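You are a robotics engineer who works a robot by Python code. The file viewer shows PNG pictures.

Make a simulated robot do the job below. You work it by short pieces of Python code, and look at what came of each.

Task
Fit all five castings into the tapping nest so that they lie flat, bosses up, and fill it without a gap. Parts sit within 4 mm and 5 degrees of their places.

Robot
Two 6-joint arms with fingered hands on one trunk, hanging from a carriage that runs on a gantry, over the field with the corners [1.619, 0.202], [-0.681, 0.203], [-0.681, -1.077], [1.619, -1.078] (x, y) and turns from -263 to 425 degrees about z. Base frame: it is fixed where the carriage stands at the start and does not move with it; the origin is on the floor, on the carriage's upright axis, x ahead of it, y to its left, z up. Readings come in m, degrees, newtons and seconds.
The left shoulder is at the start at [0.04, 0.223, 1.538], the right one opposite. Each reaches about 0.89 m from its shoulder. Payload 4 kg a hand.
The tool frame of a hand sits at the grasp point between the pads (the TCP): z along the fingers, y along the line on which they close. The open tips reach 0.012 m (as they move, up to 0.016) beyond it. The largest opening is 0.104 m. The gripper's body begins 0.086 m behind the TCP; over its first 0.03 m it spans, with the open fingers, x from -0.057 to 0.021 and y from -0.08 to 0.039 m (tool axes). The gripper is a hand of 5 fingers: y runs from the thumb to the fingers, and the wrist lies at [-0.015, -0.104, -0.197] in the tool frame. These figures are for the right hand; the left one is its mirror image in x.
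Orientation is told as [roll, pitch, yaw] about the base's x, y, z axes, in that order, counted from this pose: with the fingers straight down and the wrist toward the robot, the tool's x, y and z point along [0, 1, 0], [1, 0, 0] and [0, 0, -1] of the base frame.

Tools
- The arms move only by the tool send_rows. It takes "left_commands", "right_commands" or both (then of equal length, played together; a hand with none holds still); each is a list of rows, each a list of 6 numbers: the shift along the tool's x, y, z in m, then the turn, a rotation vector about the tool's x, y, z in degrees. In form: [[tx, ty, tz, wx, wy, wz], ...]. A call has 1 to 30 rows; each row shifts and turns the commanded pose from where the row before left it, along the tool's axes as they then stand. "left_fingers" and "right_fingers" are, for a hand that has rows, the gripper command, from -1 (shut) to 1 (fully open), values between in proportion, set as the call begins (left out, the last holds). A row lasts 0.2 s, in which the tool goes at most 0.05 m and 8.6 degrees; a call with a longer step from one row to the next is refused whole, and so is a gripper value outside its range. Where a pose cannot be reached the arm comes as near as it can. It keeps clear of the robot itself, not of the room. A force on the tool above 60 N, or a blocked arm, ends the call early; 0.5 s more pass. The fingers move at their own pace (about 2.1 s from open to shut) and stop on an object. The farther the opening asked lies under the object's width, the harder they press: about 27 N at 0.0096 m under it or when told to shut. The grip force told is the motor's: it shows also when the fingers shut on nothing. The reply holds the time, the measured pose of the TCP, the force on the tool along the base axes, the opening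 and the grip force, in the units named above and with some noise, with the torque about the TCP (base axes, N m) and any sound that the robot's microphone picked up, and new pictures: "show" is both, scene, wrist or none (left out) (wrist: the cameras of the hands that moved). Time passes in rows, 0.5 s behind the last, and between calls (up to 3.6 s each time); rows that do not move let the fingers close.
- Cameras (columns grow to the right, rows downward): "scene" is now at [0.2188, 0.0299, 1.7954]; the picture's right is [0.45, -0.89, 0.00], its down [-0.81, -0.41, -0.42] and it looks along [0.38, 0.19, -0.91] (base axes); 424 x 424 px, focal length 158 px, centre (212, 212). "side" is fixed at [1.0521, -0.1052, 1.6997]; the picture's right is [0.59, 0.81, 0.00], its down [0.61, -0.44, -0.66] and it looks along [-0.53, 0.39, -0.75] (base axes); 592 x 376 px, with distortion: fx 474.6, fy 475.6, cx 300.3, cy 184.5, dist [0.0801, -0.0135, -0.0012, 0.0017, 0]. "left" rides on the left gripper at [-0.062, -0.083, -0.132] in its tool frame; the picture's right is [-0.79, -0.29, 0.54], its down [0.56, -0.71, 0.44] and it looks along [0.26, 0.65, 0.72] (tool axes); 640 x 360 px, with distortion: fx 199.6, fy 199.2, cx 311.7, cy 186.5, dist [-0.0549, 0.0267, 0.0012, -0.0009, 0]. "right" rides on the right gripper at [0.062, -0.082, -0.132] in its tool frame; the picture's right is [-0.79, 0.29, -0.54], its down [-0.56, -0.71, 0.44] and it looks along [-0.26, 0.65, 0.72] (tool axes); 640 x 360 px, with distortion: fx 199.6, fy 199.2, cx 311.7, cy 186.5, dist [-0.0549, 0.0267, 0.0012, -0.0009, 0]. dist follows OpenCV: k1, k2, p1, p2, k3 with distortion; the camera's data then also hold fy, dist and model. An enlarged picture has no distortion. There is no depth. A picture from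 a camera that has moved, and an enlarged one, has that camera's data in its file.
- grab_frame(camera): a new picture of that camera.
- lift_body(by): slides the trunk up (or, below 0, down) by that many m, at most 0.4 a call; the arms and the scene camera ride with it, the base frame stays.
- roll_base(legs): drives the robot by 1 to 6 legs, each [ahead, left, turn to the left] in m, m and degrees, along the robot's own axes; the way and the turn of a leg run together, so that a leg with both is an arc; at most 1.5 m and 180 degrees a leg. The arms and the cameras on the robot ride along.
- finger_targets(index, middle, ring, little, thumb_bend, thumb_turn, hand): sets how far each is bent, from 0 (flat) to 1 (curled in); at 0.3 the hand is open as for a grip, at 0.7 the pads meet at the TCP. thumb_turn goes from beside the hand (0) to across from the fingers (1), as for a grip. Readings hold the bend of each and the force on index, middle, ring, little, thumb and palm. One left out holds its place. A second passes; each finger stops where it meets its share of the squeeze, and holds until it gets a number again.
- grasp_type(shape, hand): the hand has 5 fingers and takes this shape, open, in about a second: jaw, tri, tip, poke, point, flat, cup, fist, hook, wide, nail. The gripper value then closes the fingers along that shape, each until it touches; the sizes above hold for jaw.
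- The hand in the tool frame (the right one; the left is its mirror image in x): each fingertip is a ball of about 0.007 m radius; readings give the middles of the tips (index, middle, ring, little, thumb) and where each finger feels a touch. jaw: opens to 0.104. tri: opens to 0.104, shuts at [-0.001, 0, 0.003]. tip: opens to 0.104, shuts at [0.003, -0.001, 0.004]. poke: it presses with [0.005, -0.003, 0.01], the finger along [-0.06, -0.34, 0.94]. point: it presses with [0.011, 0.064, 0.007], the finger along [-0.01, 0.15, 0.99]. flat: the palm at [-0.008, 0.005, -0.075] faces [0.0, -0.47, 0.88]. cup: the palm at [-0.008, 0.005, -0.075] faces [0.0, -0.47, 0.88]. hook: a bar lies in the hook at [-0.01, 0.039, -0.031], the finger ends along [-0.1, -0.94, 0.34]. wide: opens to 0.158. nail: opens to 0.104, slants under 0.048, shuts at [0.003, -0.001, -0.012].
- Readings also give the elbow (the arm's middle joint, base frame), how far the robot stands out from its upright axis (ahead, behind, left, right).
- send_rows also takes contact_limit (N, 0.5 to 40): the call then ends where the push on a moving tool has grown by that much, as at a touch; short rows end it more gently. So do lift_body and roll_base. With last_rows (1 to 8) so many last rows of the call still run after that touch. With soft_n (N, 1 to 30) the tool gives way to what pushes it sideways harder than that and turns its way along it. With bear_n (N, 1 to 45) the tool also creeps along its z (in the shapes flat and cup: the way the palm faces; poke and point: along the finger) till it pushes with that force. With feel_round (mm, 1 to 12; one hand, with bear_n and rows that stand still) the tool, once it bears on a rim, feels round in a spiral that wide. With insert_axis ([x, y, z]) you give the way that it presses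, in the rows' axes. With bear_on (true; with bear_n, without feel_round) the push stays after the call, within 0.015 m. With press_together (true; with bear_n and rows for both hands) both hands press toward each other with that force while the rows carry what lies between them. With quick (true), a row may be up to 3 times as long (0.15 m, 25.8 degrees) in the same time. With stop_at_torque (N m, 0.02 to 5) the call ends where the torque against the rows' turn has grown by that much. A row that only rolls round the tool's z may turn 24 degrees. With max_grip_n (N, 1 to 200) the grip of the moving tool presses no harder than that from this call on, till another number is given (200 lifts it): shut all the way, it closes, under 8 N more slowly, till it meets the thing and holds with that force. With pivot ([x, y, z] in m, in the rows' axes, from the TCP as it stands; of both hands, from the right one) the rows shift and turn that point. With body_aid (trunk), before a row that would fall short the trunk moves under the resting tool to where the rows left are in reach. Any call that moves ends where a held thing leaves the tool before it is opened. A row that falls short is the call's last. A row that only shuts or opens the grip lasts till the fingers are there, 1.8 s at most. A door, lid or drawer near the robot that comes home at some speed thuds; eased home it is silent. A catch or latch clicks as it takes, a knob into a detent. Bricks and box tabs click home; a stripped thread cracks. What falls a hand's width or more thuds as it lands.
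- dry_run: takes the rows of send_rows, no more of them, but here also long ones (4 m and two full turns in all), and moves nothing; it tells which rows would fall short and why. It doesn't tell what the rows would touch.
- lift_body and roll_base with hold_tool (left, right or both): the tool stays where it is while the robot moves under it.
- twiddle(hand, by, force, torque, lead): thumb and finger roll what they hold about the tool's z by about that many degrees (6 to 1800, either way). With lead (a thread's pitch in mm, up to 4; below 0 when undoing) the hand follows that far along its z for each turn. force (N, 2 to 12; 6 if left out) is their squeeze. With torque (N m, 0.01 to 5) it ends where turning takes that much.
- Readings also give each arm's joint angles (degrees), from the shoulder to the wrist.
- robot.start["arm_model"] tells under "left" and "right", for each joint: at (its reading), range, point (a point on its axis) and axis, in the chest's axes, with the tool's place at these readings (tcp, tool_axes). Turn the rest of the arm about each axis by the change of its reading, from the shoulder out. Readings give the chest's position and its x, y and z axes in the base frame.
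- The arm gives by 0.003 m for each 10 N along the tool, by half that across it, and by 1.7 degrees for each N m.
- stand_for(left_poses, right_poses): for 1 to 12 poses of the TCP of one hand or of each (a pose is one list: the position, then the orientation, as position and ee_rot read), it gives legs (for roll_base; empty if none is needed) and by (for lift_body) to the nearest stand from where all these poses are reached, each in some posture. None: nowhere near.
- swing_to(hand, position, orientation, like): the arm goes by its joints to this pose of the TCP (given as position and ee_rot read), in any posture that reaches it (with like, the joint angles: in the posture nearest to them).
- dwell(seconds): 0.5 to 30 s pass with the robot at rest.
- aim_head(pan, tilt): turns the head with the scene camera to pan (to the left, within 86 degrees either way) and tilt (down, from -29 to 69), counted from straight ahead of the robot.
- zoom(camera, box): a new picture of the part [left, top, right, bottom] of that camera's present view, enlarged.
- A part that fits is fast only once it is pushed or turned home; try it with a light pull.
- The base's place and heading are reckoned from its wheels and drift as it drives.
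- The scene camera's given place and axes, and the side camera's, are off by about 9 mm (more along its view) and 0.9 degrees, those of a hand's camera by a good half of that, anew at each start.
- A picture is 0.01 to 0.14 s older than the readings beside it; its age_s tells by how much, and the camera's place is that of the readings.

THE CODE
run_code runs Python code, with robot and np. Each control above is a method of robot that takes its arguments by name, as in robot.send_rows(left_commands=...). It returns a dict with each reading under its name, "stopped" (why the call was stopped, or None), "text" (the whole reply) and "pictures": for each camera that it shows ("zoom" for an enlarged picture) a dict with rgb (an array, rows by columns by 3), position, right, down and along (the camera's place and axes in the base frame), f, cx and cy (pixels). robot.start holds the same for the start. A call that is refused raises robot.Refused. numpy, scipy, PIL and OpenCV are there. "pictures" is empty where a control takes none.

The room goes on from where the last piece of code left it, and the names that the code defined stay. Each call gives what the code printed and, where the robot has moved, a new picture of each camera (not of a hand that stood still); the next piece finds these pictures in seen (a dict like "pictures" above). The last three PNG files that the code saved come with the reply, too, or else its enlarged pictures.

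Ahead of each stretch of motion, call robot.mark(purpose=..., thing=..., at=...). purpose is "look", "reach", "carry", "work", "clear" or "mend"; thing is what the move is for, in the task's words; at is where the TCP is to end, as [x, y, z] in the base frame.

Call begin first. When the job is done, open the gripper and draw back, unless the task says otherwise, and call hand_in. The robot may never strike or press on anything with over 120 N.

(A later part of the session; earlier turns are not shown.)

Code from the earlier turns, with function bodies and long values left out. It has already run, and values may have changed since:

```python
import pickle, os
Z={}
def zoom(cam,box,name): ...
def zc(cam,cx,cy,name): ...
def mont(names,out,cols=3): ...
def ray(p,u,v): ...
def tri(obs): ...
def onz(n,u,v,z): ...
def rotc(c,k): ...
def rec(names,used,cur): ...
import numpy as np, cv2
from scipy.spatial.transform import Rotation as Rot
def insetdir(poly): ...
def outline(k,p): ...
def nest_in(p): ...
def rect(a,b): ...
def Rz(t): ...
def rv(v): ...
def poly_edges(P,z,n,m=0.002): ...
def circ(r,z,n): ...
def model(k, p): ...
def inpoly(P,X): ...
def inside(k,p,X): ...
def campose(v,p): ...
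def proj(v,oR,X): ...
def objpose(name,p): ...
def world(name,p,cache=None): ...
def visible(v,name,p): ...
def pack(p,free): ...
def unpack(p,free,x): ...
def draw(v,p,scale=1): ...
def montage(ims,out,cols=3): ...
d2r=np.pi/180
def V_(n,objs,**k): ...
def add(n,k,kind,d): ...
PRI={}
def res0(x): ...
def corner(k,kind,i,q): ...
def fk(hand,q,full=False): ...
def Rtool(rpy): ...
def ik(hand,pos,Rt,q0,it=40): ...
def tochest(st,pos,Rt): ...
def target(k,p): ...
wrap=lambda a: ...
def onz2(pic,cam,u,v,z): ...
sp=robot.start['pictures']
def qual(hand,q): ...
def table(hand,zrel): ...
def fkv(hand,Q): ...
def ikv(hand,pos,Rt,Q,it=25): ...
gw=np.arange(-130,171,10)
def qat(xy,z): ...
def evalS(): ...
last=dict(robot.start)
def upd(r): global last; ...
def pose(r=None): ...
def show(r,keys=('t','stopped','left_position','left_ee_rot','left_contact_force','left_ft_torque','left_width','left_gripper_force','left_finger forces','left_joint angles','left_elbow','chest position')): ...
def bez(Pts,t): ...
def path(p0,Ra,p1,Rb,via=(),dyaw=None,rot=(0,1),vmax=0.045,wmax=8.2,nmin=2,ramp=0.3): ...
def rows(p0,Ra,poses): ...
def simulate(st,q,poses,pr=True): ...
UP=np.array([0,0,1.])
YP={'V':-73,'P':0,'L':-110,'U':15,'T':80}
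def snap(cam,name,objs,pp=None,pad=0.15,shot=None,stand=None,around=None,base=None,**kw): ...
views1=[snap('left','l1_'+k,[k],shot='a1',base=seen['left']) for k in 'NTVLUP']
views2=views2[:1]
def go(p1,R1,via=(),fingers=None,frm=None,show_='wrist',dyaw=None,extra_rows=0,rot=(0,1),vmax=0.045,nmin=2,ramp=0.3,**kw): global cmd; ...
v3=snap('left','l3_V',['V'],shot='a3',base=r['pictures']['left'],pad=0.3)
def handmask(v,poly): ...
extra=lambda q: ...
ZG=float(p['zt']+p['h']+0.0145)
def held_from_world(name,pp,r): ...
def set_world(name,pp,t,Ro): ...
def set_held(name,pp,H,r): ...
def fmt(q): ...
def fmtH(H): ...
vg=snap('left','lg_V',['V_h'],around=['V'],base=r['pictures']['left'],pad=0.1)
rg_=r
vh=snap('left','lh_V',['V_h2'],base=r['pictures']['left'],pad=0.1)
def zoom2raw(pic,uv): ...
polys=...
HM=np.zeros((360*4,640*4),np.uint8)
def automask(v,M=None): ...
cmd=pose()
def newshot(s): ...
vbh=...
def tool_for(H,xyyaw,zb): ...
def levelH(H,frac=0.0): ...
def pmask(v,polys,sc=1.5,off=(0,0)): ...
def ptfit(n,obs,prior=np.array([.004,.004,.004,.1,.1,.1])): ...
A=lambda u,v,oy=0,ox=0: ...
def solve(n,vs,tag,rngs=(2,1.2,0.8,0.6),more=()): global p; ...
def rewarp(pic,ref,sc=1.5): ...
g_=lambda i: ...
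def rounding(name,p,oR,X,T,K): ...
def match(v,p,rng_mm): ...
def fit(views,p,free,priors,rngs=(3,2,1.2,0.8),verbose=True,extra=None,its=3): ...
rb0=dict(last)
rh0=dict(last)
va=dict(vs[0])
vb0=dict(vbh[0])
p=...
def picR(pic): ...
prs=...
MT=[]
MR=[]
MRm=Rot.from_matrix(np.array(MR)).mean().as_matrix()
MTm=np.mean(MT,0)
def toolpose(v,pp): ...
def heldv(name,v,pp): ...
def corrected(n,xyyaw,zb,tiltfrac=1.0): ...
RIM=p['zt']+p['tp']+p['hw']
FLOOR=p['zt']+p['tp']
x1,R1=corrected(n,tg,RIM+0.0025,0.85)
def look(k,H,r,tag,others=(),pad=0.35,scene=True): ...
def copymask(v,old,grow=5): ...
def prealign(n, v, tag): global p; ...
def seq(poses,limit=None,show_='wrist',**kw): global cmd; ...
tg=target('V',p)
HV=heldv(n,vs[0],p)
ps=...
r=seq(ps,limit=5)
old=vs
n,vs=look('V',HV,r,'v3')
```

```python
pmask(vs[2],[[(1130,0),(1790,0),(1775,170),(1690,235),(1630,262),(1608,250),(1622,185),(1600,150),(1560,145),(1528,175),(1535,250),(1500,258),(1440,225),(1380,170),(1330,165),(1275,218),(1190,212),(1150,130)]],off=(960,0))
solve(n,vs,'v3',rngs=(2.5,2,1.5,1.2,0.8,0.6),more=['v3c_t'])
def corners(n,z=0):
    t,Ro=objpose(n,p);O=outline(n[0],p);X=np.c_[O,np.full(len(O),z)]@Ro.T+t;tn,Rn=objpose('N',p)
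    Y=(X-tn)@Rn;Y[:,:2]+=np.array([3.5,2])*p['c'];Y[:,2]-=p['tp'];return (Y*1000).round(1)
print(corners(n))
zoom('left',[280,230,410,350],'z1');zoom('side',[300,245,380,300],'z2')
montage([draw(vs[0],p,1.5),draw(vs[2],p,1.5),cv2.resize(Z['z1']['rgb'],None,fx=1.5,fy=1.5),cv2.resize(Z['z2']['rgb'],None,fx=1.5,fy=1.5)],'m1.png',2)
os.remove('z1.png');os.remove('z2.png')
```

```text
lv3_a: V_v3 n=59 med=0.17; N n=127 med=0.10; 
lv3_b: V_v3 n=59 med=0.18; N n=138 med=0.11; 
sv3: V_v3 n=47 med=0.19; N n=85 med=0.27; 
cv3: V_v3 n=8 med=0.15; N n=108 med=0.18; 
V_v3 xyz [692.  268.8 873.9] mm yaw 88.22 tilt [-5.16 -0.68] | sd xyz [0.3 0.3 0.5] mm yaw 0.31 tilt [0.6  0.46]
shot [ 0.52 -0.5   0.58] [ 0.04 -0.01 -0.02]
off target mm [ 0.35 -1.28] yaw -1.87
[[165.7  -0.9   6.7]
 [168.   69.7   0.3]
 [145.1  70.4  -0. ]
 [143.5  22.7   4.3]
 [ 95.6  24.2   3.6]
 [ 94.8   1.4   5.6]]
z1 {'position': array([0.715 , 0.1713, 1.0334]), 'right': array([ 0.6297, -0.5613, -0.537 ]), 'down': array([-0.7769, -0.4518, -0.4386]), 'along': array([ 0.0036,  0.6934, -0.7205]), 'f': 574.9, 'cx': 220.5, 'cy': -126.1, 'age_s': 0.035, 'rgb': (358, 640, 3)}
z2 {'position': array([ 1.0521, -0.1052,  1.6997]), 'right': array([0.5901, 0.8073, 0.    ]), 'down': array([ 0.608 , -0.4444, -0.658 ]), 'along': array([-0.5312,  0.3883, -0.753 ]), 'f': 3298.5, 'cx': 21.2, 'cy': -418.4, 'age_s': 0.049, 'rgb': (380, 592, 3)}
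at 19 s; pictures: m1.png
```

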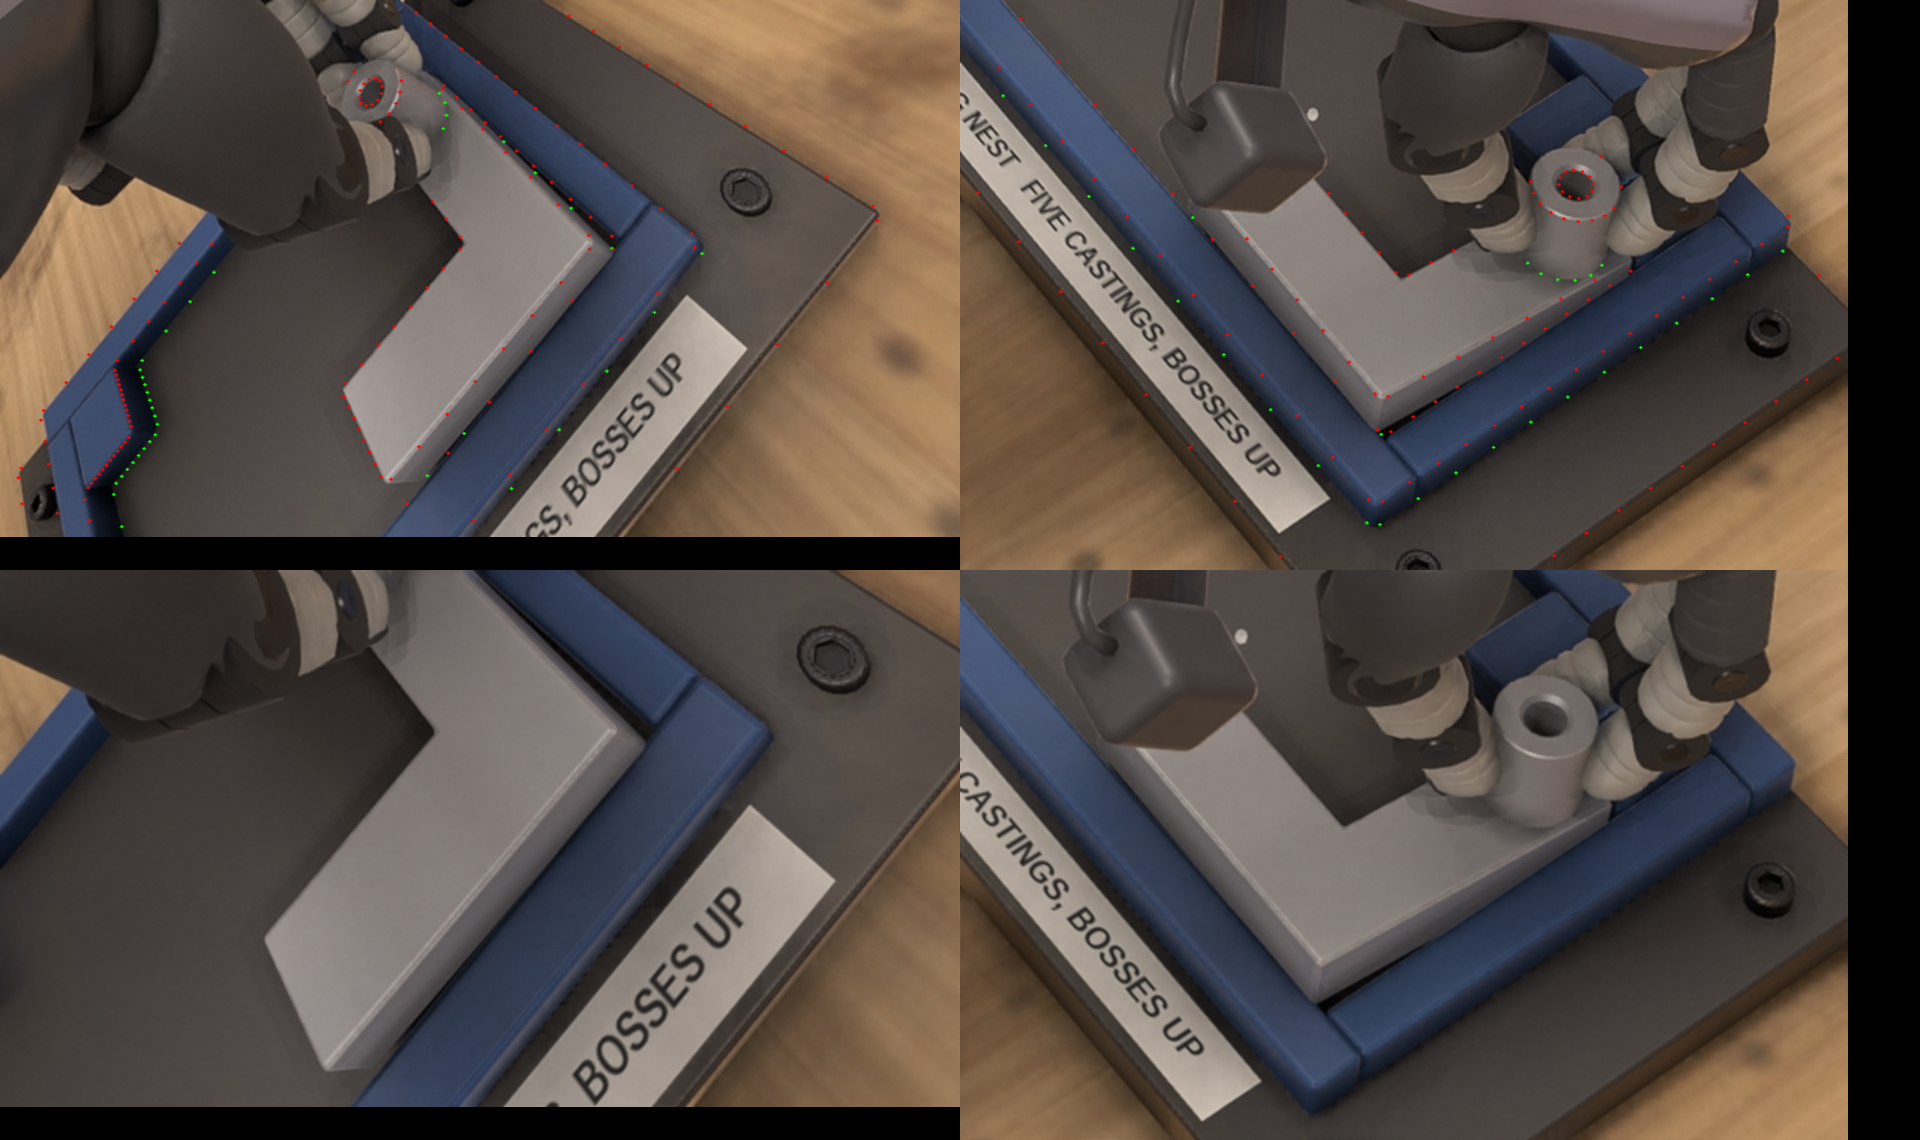

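```python
za=robot.zoom(camera='left',box=[335,240,441,300])['pictures']['zoom'];zb=robot.zoom(camera='left',box=[275,298,381,358])['pictures']['zoom']
va_=dict(name='za',pic=za,cam='left',objs=[n,'N'],shot='v3');vb_=dict(name='zb',pic=zb,cam='left',objs=[n,'N'],shot='v3')
def enh(i): return (255*(np.clip(i/255.,0,1)**0.6)).astype(np.uint8)
def wire(v,names,sc=1.5,gam=True):
    im=cv2.resize(v['pic']['rgb'],None,fx=sc,fy=sc,interpolation=cv2.INTER_CUBIC);im=enh(im) if gam else im.copy();oR=campose(v,p)
    for nm in names:
        t,Ro=objpose(nm,p)
        L=[(nest_in(p),p['tp']+p['hw'],(255,255,0))] if nm=='N' else [(outline(nm[0],p),p['h'],(255,0,0)),(outline(nm[0],p),0,(0,255,0))]
        for O,z,col in L:
            uv=(proj(v,oR,np.c_[O,np.full(len(O),z)]@Ro.T+t)+.5)*sc-.5;cv2.polylines(im,[np.round(uv*16).astype(np.int32)],True,col,1,cv2.LINE_AA,4)
    return im
montage([wire(va_,[]),wire(va_,[n,'N']),wire(vb_,[]),wire(vb_,[n,'N'])],'m1.png',2)
```

```text
at 19 s; pictures: m1.png
```

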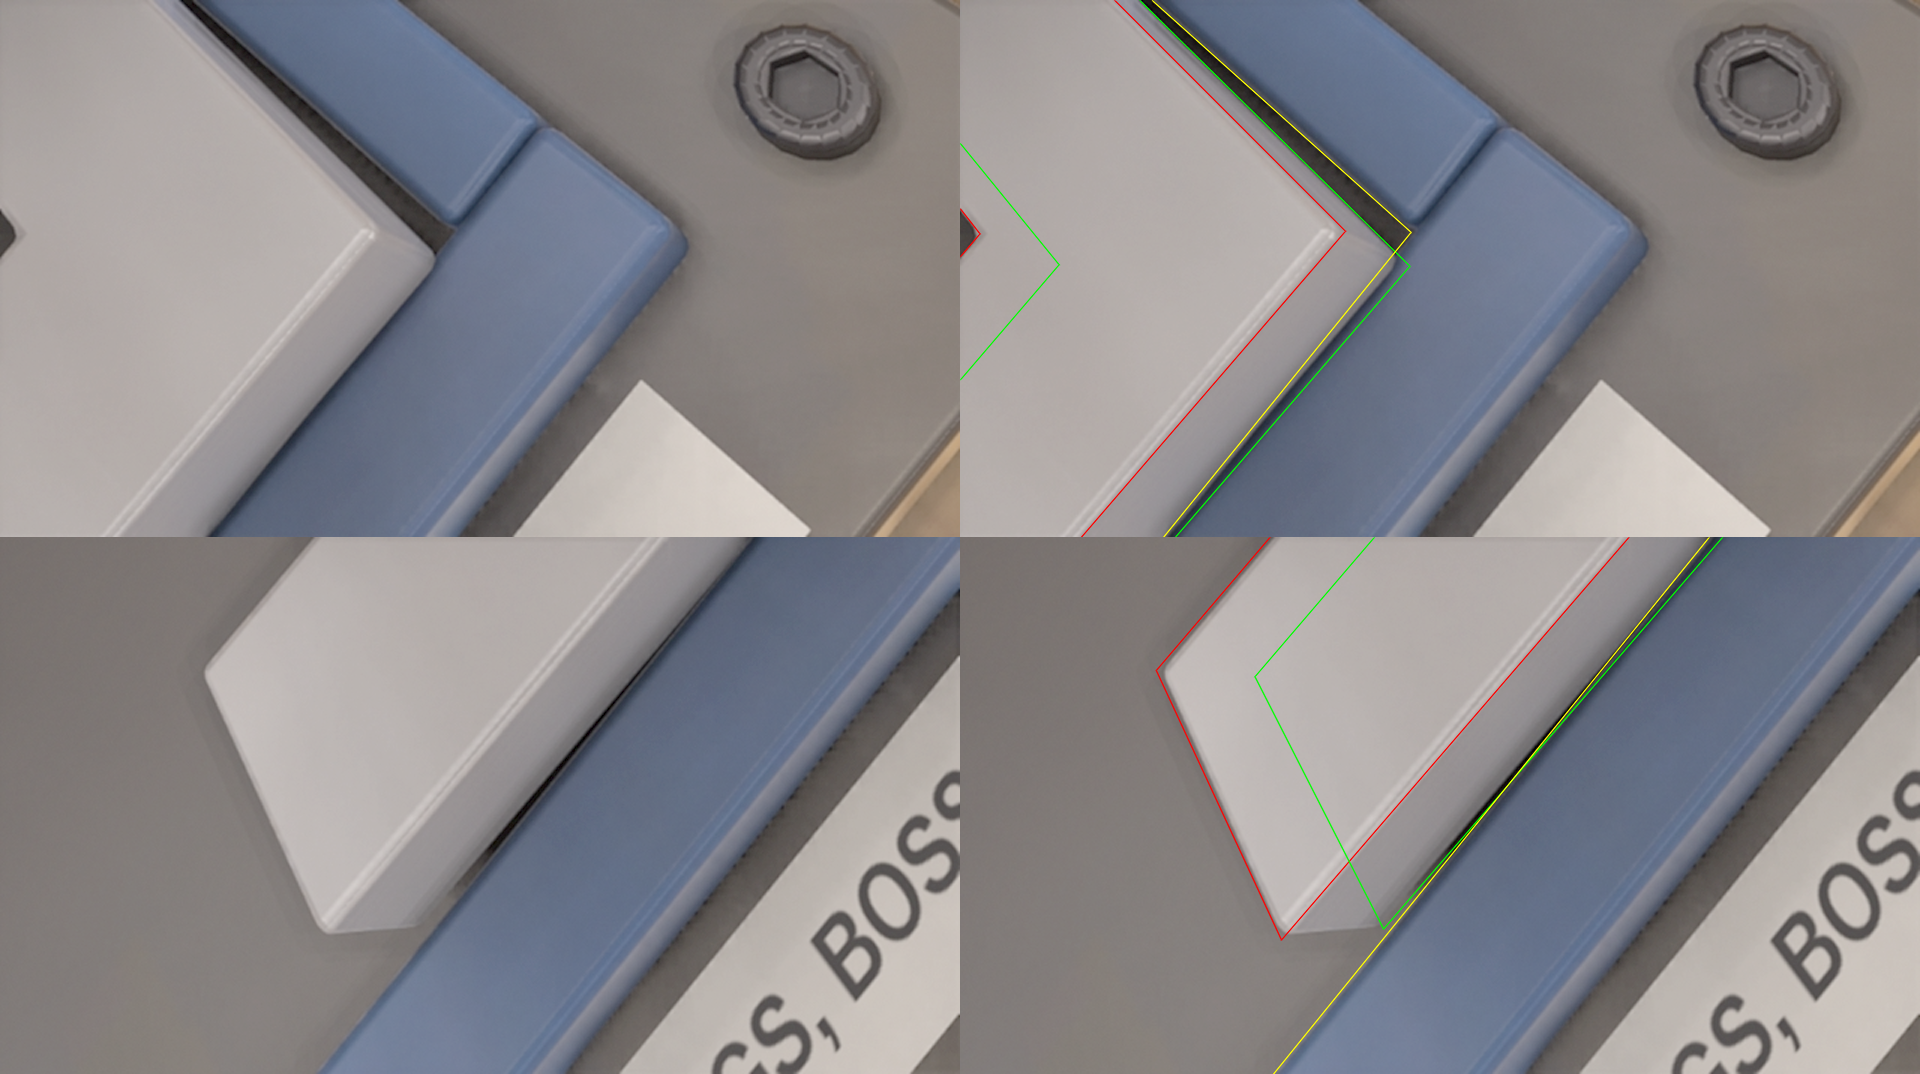

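```python
vv=[dict(v,objs=[n],fit=[n]) for v in (vs[0],vs[2],vs[3],va_,vb_)]
vv[3]['mask']=automask(dict(va_))['mask'];vv[4]['mask']=automask(dict(vb_))['mask']
q0=p[n].copy()
for start in (q0,q0+np.array([0.0003,-0.0005,0.0012,0,-2*d2r,0])):
    p[n]=start.copy()
    p,SD=fit(vv,p,[n],{n:(q0,np.array([.005,.005,.005,.1,.2,.2]))},rngs=(1.5,1.2,0.8,0.6,0.5));print(fmt(p[n]),'|',fmt(SD[n]));print(corners(n))
print(fmtH(heldv(n,vs[0],p)))
print('tool by camera',toolpose(vs[0],p)[0],'cmd',cmd[0])
montage([wire(va_,[n,'N']),wire(vb_,[n,'N']),wire(vs[2],[n,'N']),wire(vs[0],[n,'N'])],'m1.png',2)
```

```text
lv3_a: V_v3 n=62 med=0.18; 
sv3: V_v3 n=54 med=0.15; 
cv3: V_v3 n=8 med=0.18; 
za: V_v3 n=12 med=0.11; 
zb: V_v3 n=20 med=0.10; 
xyz [691.8 269.1 874. ] mm yaw 88.38 tilt [-4.73 -0.5 ] | xyz [0.3 0.2 0.5] mm yaw 0.24 tilt [0.57 0.38]
[[165.7  -0.6   6.3]
 [167.8  70.    0.5]
 [144.9  70.7   0.2]
 [143.4  22.9   4.2]
 [ 95.5  24.3   3.7]
 [ 94.8   1.5   5.5]]
lv3_a: V_v3 n=63 med=0.19; 
sv3: V_v3 n=54 med=0.15; 
cv3: V_v3 n=8 med=0.18; 
za: V_v3 n=12 med=0.12; 
zb: V_v3 n=20 med=0.10; 
xyz [691.8 269.1 874. ] mm yaw 88.38 tilt [-4.73 -0.5 ] | xyz [0.3 0.2 0.5] mm yaw 0.24 tilt [0.57 0.38]
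[[165.7  -0.6   6.3]
 [167.8  70.    0.5]
 [144.9  70.7   0.2]
 [143.4  22.9   4.2]
 [ 95.5  24.3   3.6]
 [ 94.8   1.5   5.5]]
in tool [-2.3  0.4 27.3] mm, yaw 20.11, up [1.86 4.14]
tool by camera [0.6893 0.2697 0.9012] cmd [0.6885 0.2702 0.8997]
at 19 s; pictures: m1.png
```

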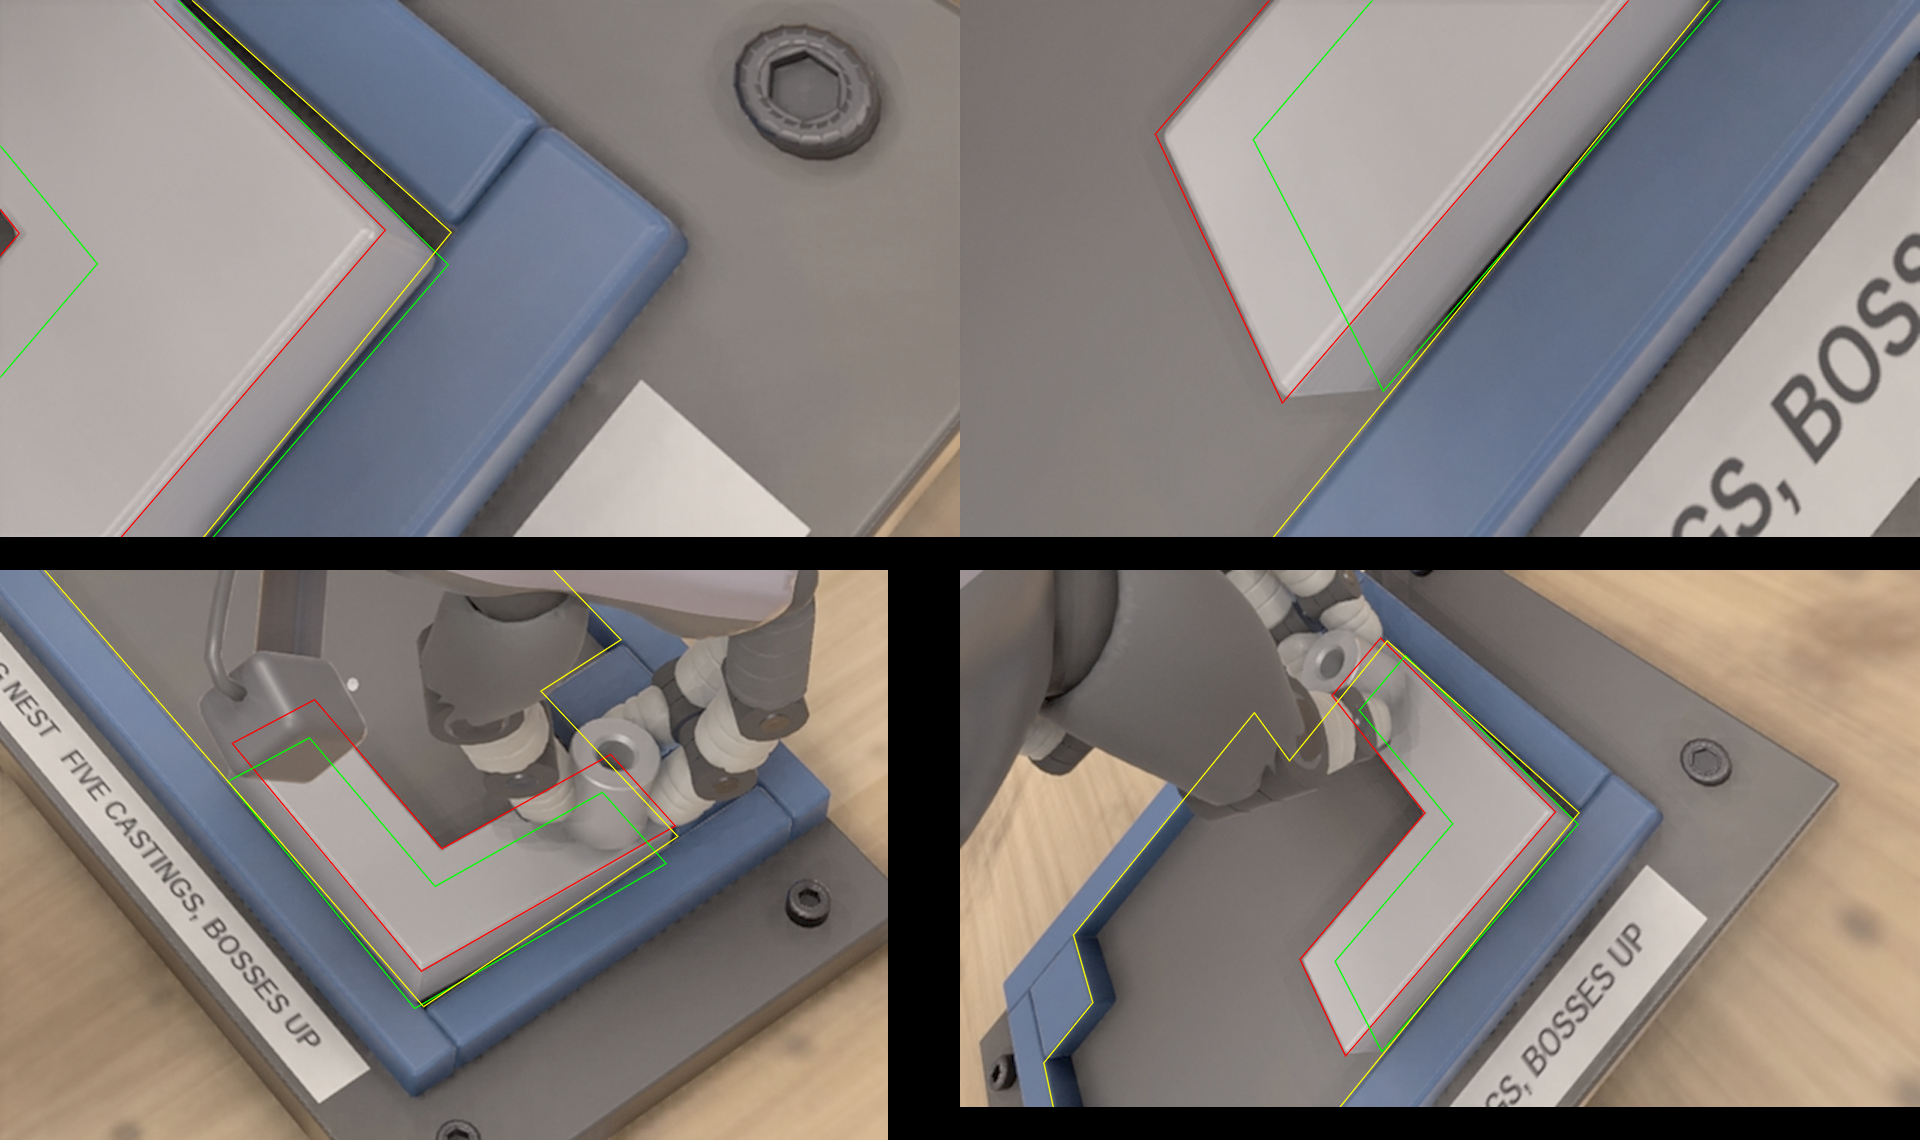

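```python
robot.mark(purpose='mend',thing='V-shaped casting',at=[float(a) for a in cmd[0]+[0,0.0012,0]])
def nudge(dx=0,dy=0,dz=0,dyaw=0,rx=0,ry=0,frm=None):
    x,R=frm or cmd;D=rv(np.array([rx,ry,dyaw])*d2r);return x+np.array([dx,dy,dz])/1000,D@R
r=seq([nudge(-0.3,1.2,0.6,0.4,0.5)]*2)
old=vs;HV=heldv(n,vs[0],p);n,vs=look('V',HV,r,'v4');copymask(vs[2],old[2],3);copymask(vs[3],old[3],2)
prealign(n,vs[:2],'v4');solve(n,vs,'v4',rngs=(4,3,2,1.2,0.8,0.6),more=['v4c_t']);print(fmtH(heldv(n,vs[0],p)));print(corners(n))
montage([wire(v,[n,'N']) for v in [vs[0],vs[2]]],'m1.png',2)
```

```text
t 20.0; stopped None; left_position [0.6895, 0.2704, 0.9013]; left_ee_rot [-0.2, -0.4, 68.9]; left_contact_force [0.1, 0.4, 0.5]; left_ft_torque [0.09, 0.02, -0.02]; left_width 0.0082; left_gripper_force 26.9; left_finger forces [16.4, 12.9, 0.0, 0.0, 26.5, 0.0]; left_joint angles [-5.2, -3.8, 0.0, 85.0, -41.8, -81.1, 95.5]; left_elbow [0.3324, 0.2405, 1.1432]; chest position [0.2283, 0.0641, 1.4884]; 
  meas-cmd mm [ 1.3 -1.   1. ]
lv4_a: V_v4 n=56 med=0.14; N n=128 med=0.08; 
lv4_b: V_v4 n=56 med=0.16; N n=140 med=0.11; 
sv4: V_v4 n=40 med=0.13; N n=82 med=0.26; 
cv4: V_v4 n=4 med=0.15; N n=101 med=0.17; 
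V_v4 xyz [691.9 270.4 872.9] mm yaw 89.40 tilt [-0.25  0.58] | sd xyz [0.4 0.4 0.5] mm yaw 0.34 tilt [0.74 0.53]
shot [-0.27 -0.61  0.05] [-0.02  0.05  0.02]
off target mm [0.26 0.31] yaw -0.69
in tool [-1.7  1.3 27.7] mm, yaw 20.63, up [-0.65  0.84]
[[166.9   0.7   0.4]
 [167.7  71.6   0.1]
 [144.8  71.9   0.3]
 [144.2  23.9   0.5]
 [ 96.2  24.5   1. ]
 [ 96.    1.5   1.1]]
at 20 s; pictures: scene, side, m1.png
```

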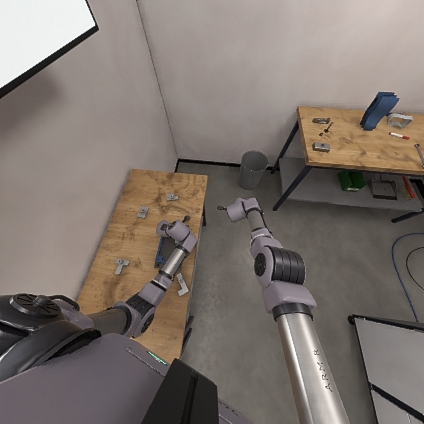

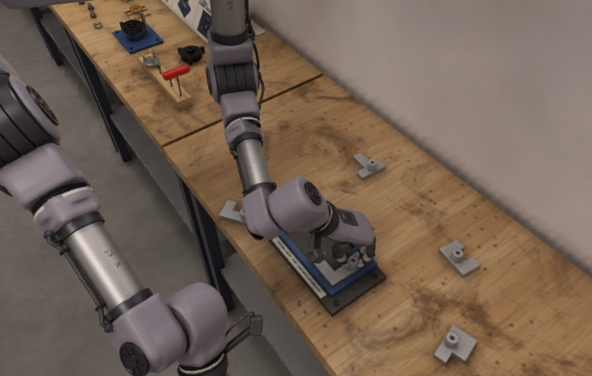

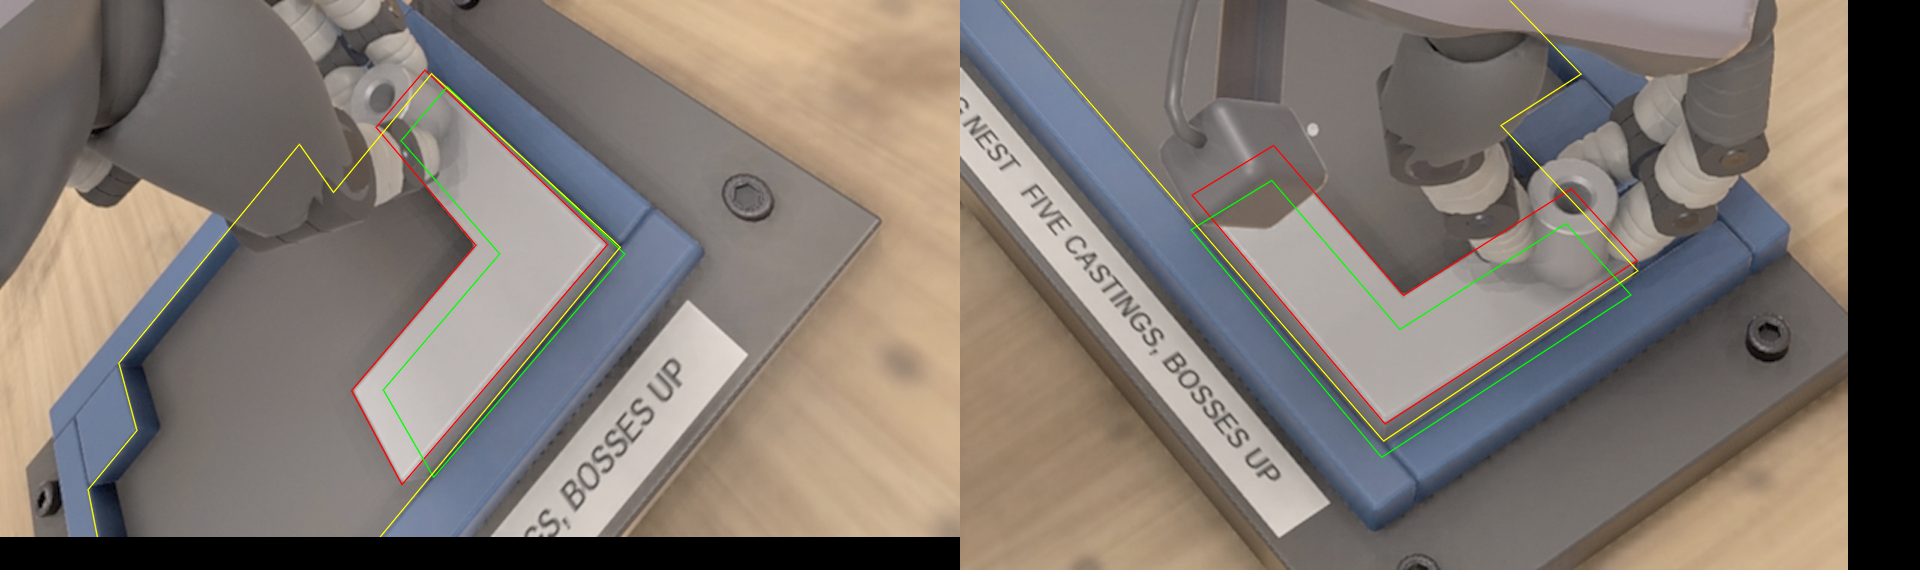

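```python
robot.mark(purpose='carry',thing='V-shaped casting',at=[float(a) for a in cmd[0]+[0.0005,-0.0009,0]])
r=seq([nudge(0.5,-0.9,0.0,1.0)],show_='none')
robot.mark(purpose='clear',thing='V-shaped casting',at=[float(a) for a in cmd[0]])
r=upd(robot.send_rows(left_commands=[[0]*6],left_fingers=-0.2,show='wrist'));show(r);print(r['left_fingertips'])
old=vs;HV=heldv(n,vs[0],p);n,vs=look('V',HV,r,'v5');copymask(vs[2],old[2],12);copymask(vs[3],old[3],2)
p['V_in']=np.array([*p['V_v4'][:2],p['V_v4'][3]])
for v in vs: v['objs']=['V_in','N']
p,SD=fit(vs,p,['V_in','v5_t','v5_r','v5c_t'],PRI,rngs=(2,1.2,0.8,0.6));print((p['V_in']-target('V',p))*[1000,1000,1/d2r]);print(corners('V_in'))
montage([wire(v,['V_in','N']) for v in [vs[0],vs[2]]],'m1.png',2)
S=np.array([[0.2282,0.0642,-19.8,1.4884]]);ZGs=ZG
best,yw,A_,Bq=evalS();print('     ',' '.join('%4d'%(g-20) for g in gw))
for k in 'PLUT': print(k,'pick',' '.join('%4.1f'%a for a in A_[k][0]));print(k,'plac',' '.join('%4.1f'%a for a in Bq[k][0]))
```

```text
t 20.5; stopped None; left_position [0.6893, 0.2699, 0.9018]; left_ee_rot [-0.2, -0.5, 69.7]; left_contact_force [-0.8, 0.7, -0.6]; left_ft_torque [0.04, -0.01, -0.02]; left_width 0.0082; left_gripper_force 26.7; left_finger forces [16.7, 12.5, 0.0, 0.0, 26.0, 0.0]; left_joint angles [-4.9, -4.0, 0.0, 84.7, -42.0, -81.7, 96.2]; left_elbow [0.3326, 0.2354, 1.1438]; chest position [0.2281, 0.0641, 1.4883]; 
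  meas-cmd mm [ 0.6 -0.6  1.5]
t 22.2; stopped None; left_position [0.6893, 0.2701, 0.9017]; left_ee_rot [-0.2, -0.4, 69.7]; left_contact_force [0.1, 0.0, -0.6]; left_ft_torque [-0.01, 0.04, 0.0]; left_width 0.0425; left_gripper_force 0.0; left_finger forces [0.1, 0.0, 0.0, 0.0, 0.1, 0.0]; left_joint angles [-4.9, -4.0, 0.0, 84.7, -42.0, -81.6, 96.2]; left_elbow [0.3324, 0.237, 1.1467]; chest position [0.2282, 0.0642, 1.4884]; 
[[-0.0082, 0.0282, 0.0036], [0.0109, 0.0282, 0.0045], [0.0259, -0.0068, -0.0564], [0.0422, -0.0103, -0.0623], [0.0012, -0.0292, 0.0032]]
lv5_a: V_in n=52 med=0.14; N n=136 med=0.10; 
lv5_b: V_in n=55 med=0.19; N n=148 med=0.12; 
sv5: V_in n=27 med=0.30; N n=81 med=0.27; 
cv5: V_in n=3 med=0.10; N n=88 med=0.13; 
[ 0.9389 -0.7667 -1.1618]
[[167.1  -0.5   0. ]
 [168.5  70.4   0. ]
 [145.5  70.9   0. ]
 [144.6  22.9   0. ]
 [ 96.6  23.9   0. ]
 [ 96.2   1.    0. ]]
      -150 -140 -130 -120 -110 -100  -90  -80  -70  -60  -50  -40  -30  -20  -10    0   10   20   30   40   50   60   70   80   90  100  110  120  130  140  150
P pick  0.0  0.0  0.0  0.0  0.0  0.0  0.0  0.0  0.0  0.0  0.2  0.5  0.7  0.8  0.9  1.0  1.0  1.0  0.9  0.8  0.7  0.5  0.1  0.1  0.0  0.0  0.0  0.0  0.0  0.0  0.0
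P plac  0.0  0.0  0.4  1.0  1.0  1.0  0.9  0.9  0.9  0.9  0.9  0.9  1.0  1.0  1.1  1.1  1.0  0.7  0.5  0.3  0.2  0.2  0.1  0.1  0.1  0.2  0.3  0.3  0.1  0.0  0.0
L pick  0.0  0.0  0.4  0.8  0.9  0.9  0.8  0.8  0.8  0.7  0.4  0.2  0.1  0.0  0.0  0.0  0.0  0.0  0.0  0.0  0.0  0.0  0.0  0.0  0.0  0.0  0.0  0.0  0.0  0.0  0.0
L plac  1.2  1.1  1.1  1.1  1.1  1.1  1.1  1.0  1.0  1.0  0.8  0.5  0.2  0.0  0.0  0.0  0.0  0.0  0.0  0.0  0.0  0.0  0.0  0.0  0.0  0.0  0.0  0.0  0.0  0.0  0.0
U pick  0.0  0.0  0.0  0.0  0.0  0.0  0.0  0.0  0.3  0.6  0.7  0.7  0.7  0.7  0.8  0.9  1.0  1.1  1.2  1.3  1.4  1.4  1.3  1.2  1.1  0.9  0.7  0.5  0.1  0.0  0.0
U plac  0.2  0.6  1.1  1.2  1.2  1.1  1.1  1.1  1.1  1.1  1.1  1.2  1.3  1.3  1.2  1.1  1.1  1.0  0.9  0.8  0.8  0.7  0.8  0.7  0.5  0.2  0.0  0.0  0.0  0.0  0.0
T pick  0.0  0.0 -0.2 -0.3 -0.4 -0.5 -0.6 -0.6 -0.7 -0.7 -0.7 -0.7 -0.6 -0.5 -0.4 -0.5 -0.5 -0.3 -0.0  0.2  0.3  0.5  0.8  0.9  0.9  0.9  0.8  0.6  0.3  0.0  0.0
T plac  0.0  0.0  0.0  0.0  0.0  0.0  0.0  0.0  0.0  0.0  0.1  0.6  1.1  1.1  1.1  1.1  1.0  1.0  1.0  1.1  1.1  1.1  1.2  1.1  0.9  0.7  0.5  0.4  0.3  0.2  0.2
at 22 s; pictures: scene, left, side, m1.png
```

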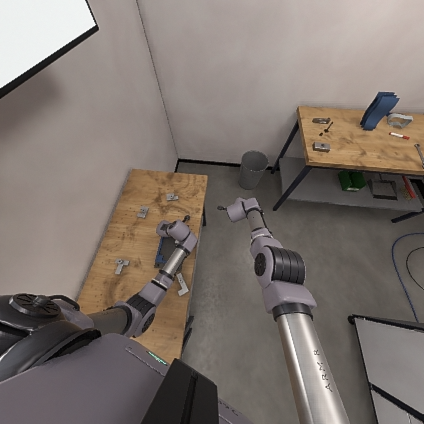

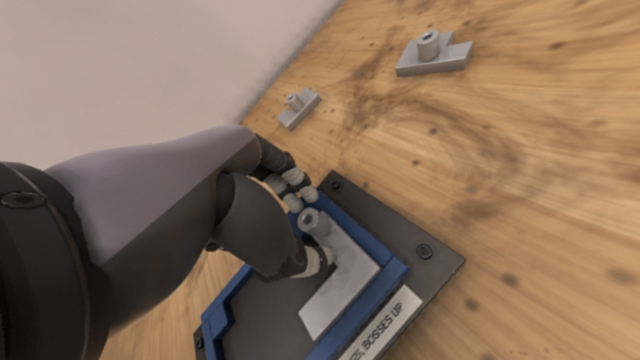

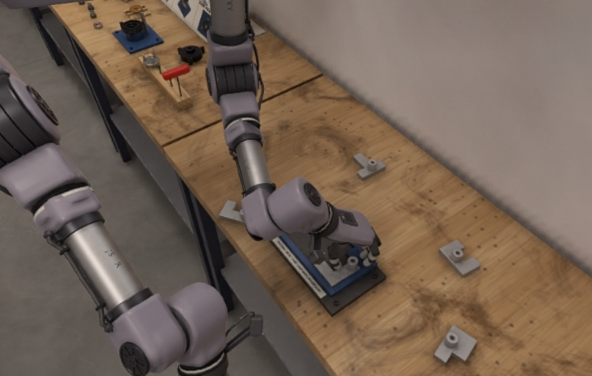

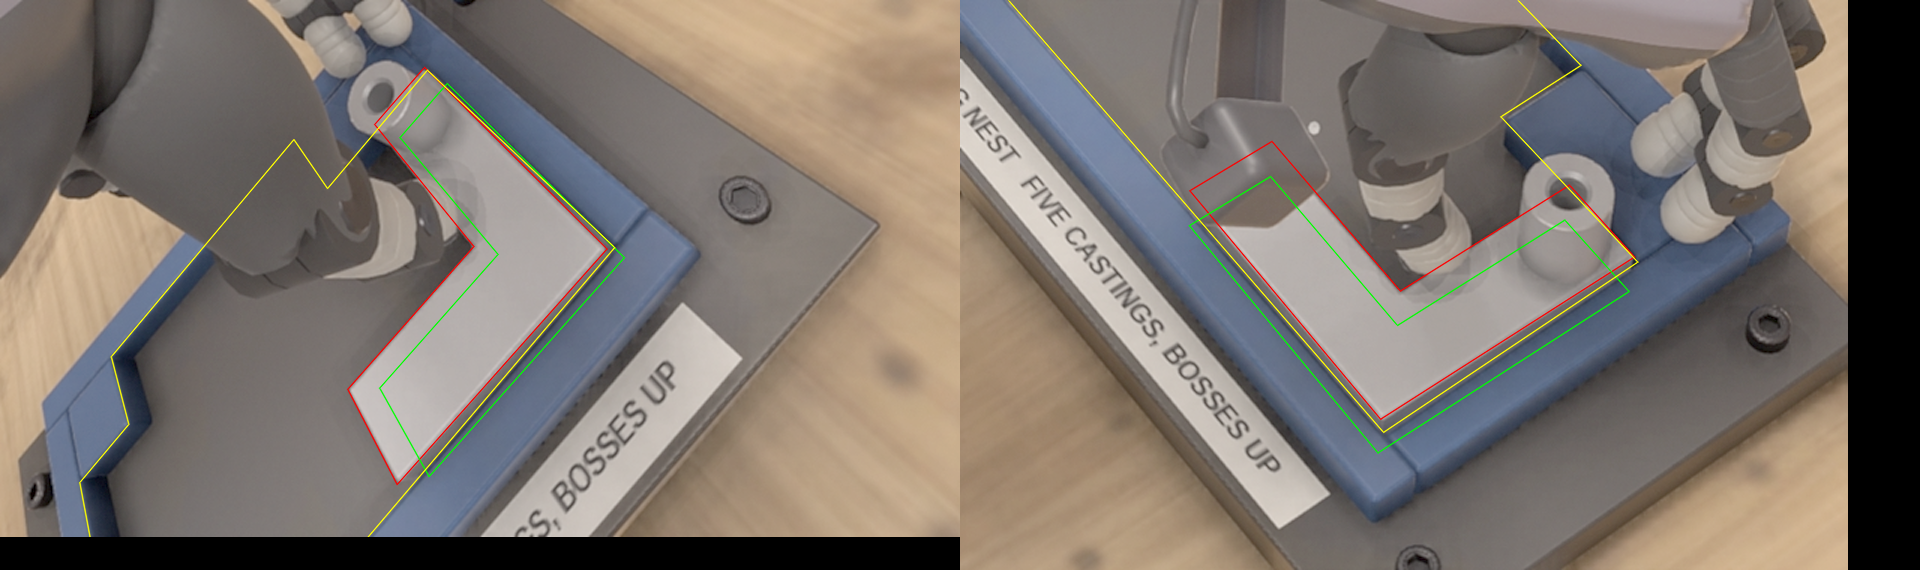

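```python
cmd=(cmd[0]+[0.0010,-0.0006,0.0003],Rz(-0.13*d2r)@cmd[1])
YP['P']=20;ZG=0.8888;BT=np.array([-0.0008,0.0012,0])
ST=(0.2282,0.0642,-19.8,1.4884)
def reach(k,h0=0.075,h1=0.075,dyaw=None,run=True,rot=(0.1,0.9)):
    R=Rtool([0,0,YP[k]]);g=np.r_[p[k][:2],ZG]-R@BT
    via=[cmd[0]+h0*0.6*UP,cmd[0]+h0*UP*1.1,g+h1*UP*1.1,g+h1*0.6*UP]
    ps=path(*cmd,g,R,via=via,dyaw=dyaw,rot=rot,ramp=0.2)
    ps=ps[:-1]+[((ps[-2][0]*0.25+ps[-1][0]*0.75),R),ps[-1]]
    print(len(ps),[tuple((a[0]*1000).round(0)) for a in ps]);simulate(ST,np.array(last['left_joint angles']),ps)
    print(robot.dry_run(left_commands=rows(*cmd,ps))['text'])
    return ps
ps=reach('P')
```

```text
12 [(np.float64(690.0), np.float64(270.0), np.float64(909.0)), (np.float64(695.0), np.float64(271.0), np.float64(930.0)), (np.float64(723.0), np.float64(277.0), np.float64(952.0)), (np.float64(756.0), np.float64(283.0), np.float64(959.0)), (np.float64(786.0), np.float64(289.0), np.float64(961.0)), (np.float64(815.0), np.float64(295.0), np.float64(959.0)), (np.float64(844.0), np.float64(301.0), np.float64(954.0)), (np.float64(876.0), np.float64(308.0), np.float64(943.0)), (np.float64(902.0), np.float64(313.0), np.float64(919.0)), (np.float64(907.0), np.float64(314.0), np.float64(897.0)), (np.float64(907.0), np.float64(314.0), np.float64(891.0)), (np.float64(907.0), np.float64(314.0), np.float64(889.0))]
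sigma 0.079 margin 19 maxy 0.304 maxstep 12 [ 20.  13.   0.  50. -14. -42.  47.] elbow [0.51 0.29 1.19]
every row is in reach
left fingertips at the last pose, as now bent (base frame): [[0.936, 0.316, 0.885], [0.93, 0.333, 0.885], [0.891, 0.336, 0.945], [0.883, 0.35, 0.951], [0.879, 0.305, 0.886]]
at 22 s; pictures: scene, side
```

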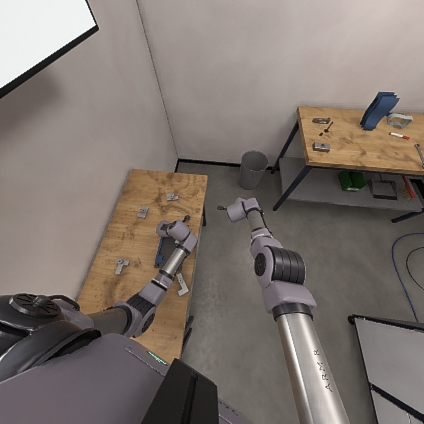

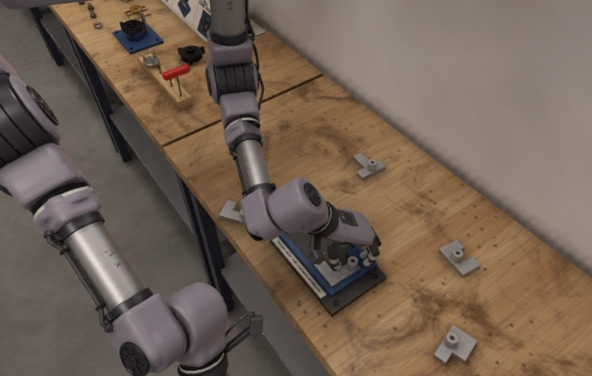

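```python
robot.mark(purpose='reach',thing='P-shaped casting',at=[float(a) for a in ps[-1][0]])
r=seq(ps)
def atgrasp(k,r,tag):
    global p
    newshot(tag);v=snap('left','l'+tag,[k],base=r['pictures']['left'],shot=tag,pad=0.2);automask(v,HMO)
    p,SD=fit([v],p,[tag+'_t',tag+'_r'],{tag+'_t':(0,0.001),tag+'_r':(0,0.12*d2r)},rngs=(3,2,1.2,0.8))
    print(fmtH(heldv(k,v,p)),'tool by camera - cmd',((toolpose(v,p)[0]-cmd[0])*1000).round(1));return v
HMO=np.zeros_like(HM)
for P_ in (polys[2],np.array([(240,170),(262,178),(282,205),(296,232),(312,245),(334,246),(338,266),(325,276),(300,282),(268,286),(245,265),(215,255)],float),np.array([(262,140),(295,155),(318,185),(320,203),(303,206),(298,214),(285,208),(262,180)],float)):
    cv2.fillPoly(HMO,[np.round((P_+0.5)*4).astype(np.int32)],1)
vpg=atgrasp('P',r,'p0')
vV=[snap('side','s_Vin',['V_in','N'],around=['V_in']),snap('scene','c_Vin',['V_in','N'],around=['V_in'])]
montage([draw(v,p,1.5) for v in [vpg]+vV],'m1.png',2)
```

```text
t 25.0; stopped None; left_position [0.9087, 0.3147, 0.8897]; left_ee_rot [-0.2, -0.1, 20.3]; left_contact_force [0.3, 0.6, 0.6]; left_ft_torque [0.0, 0.01, 0.0]; left_width 0.0428; left_gripper_force 0.1; left_finger forces [0.0, 0.0, 0.1, 0.1, 0.0, 0.0]; left_joint angles [20.4, 13.4, 0.0, 50.2, -14.2, -42.0, 46.9]; left_elbow [0.5037, 0.2863, 1.1842]; chest position [0.2283, 0.0642, 1.4884]; 
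  meas-cmd mm [1.3 0.5 0.9]
lp0: P n=76 med=0.23; 
in tool [-0.8  0.9 29.8] mm, yaw -5.58, up [-0.2  -0.02] tool by camera - cmd [0.2 0.2 1.2]
at 25 s; pictures: scene, left, side, m1.png
```

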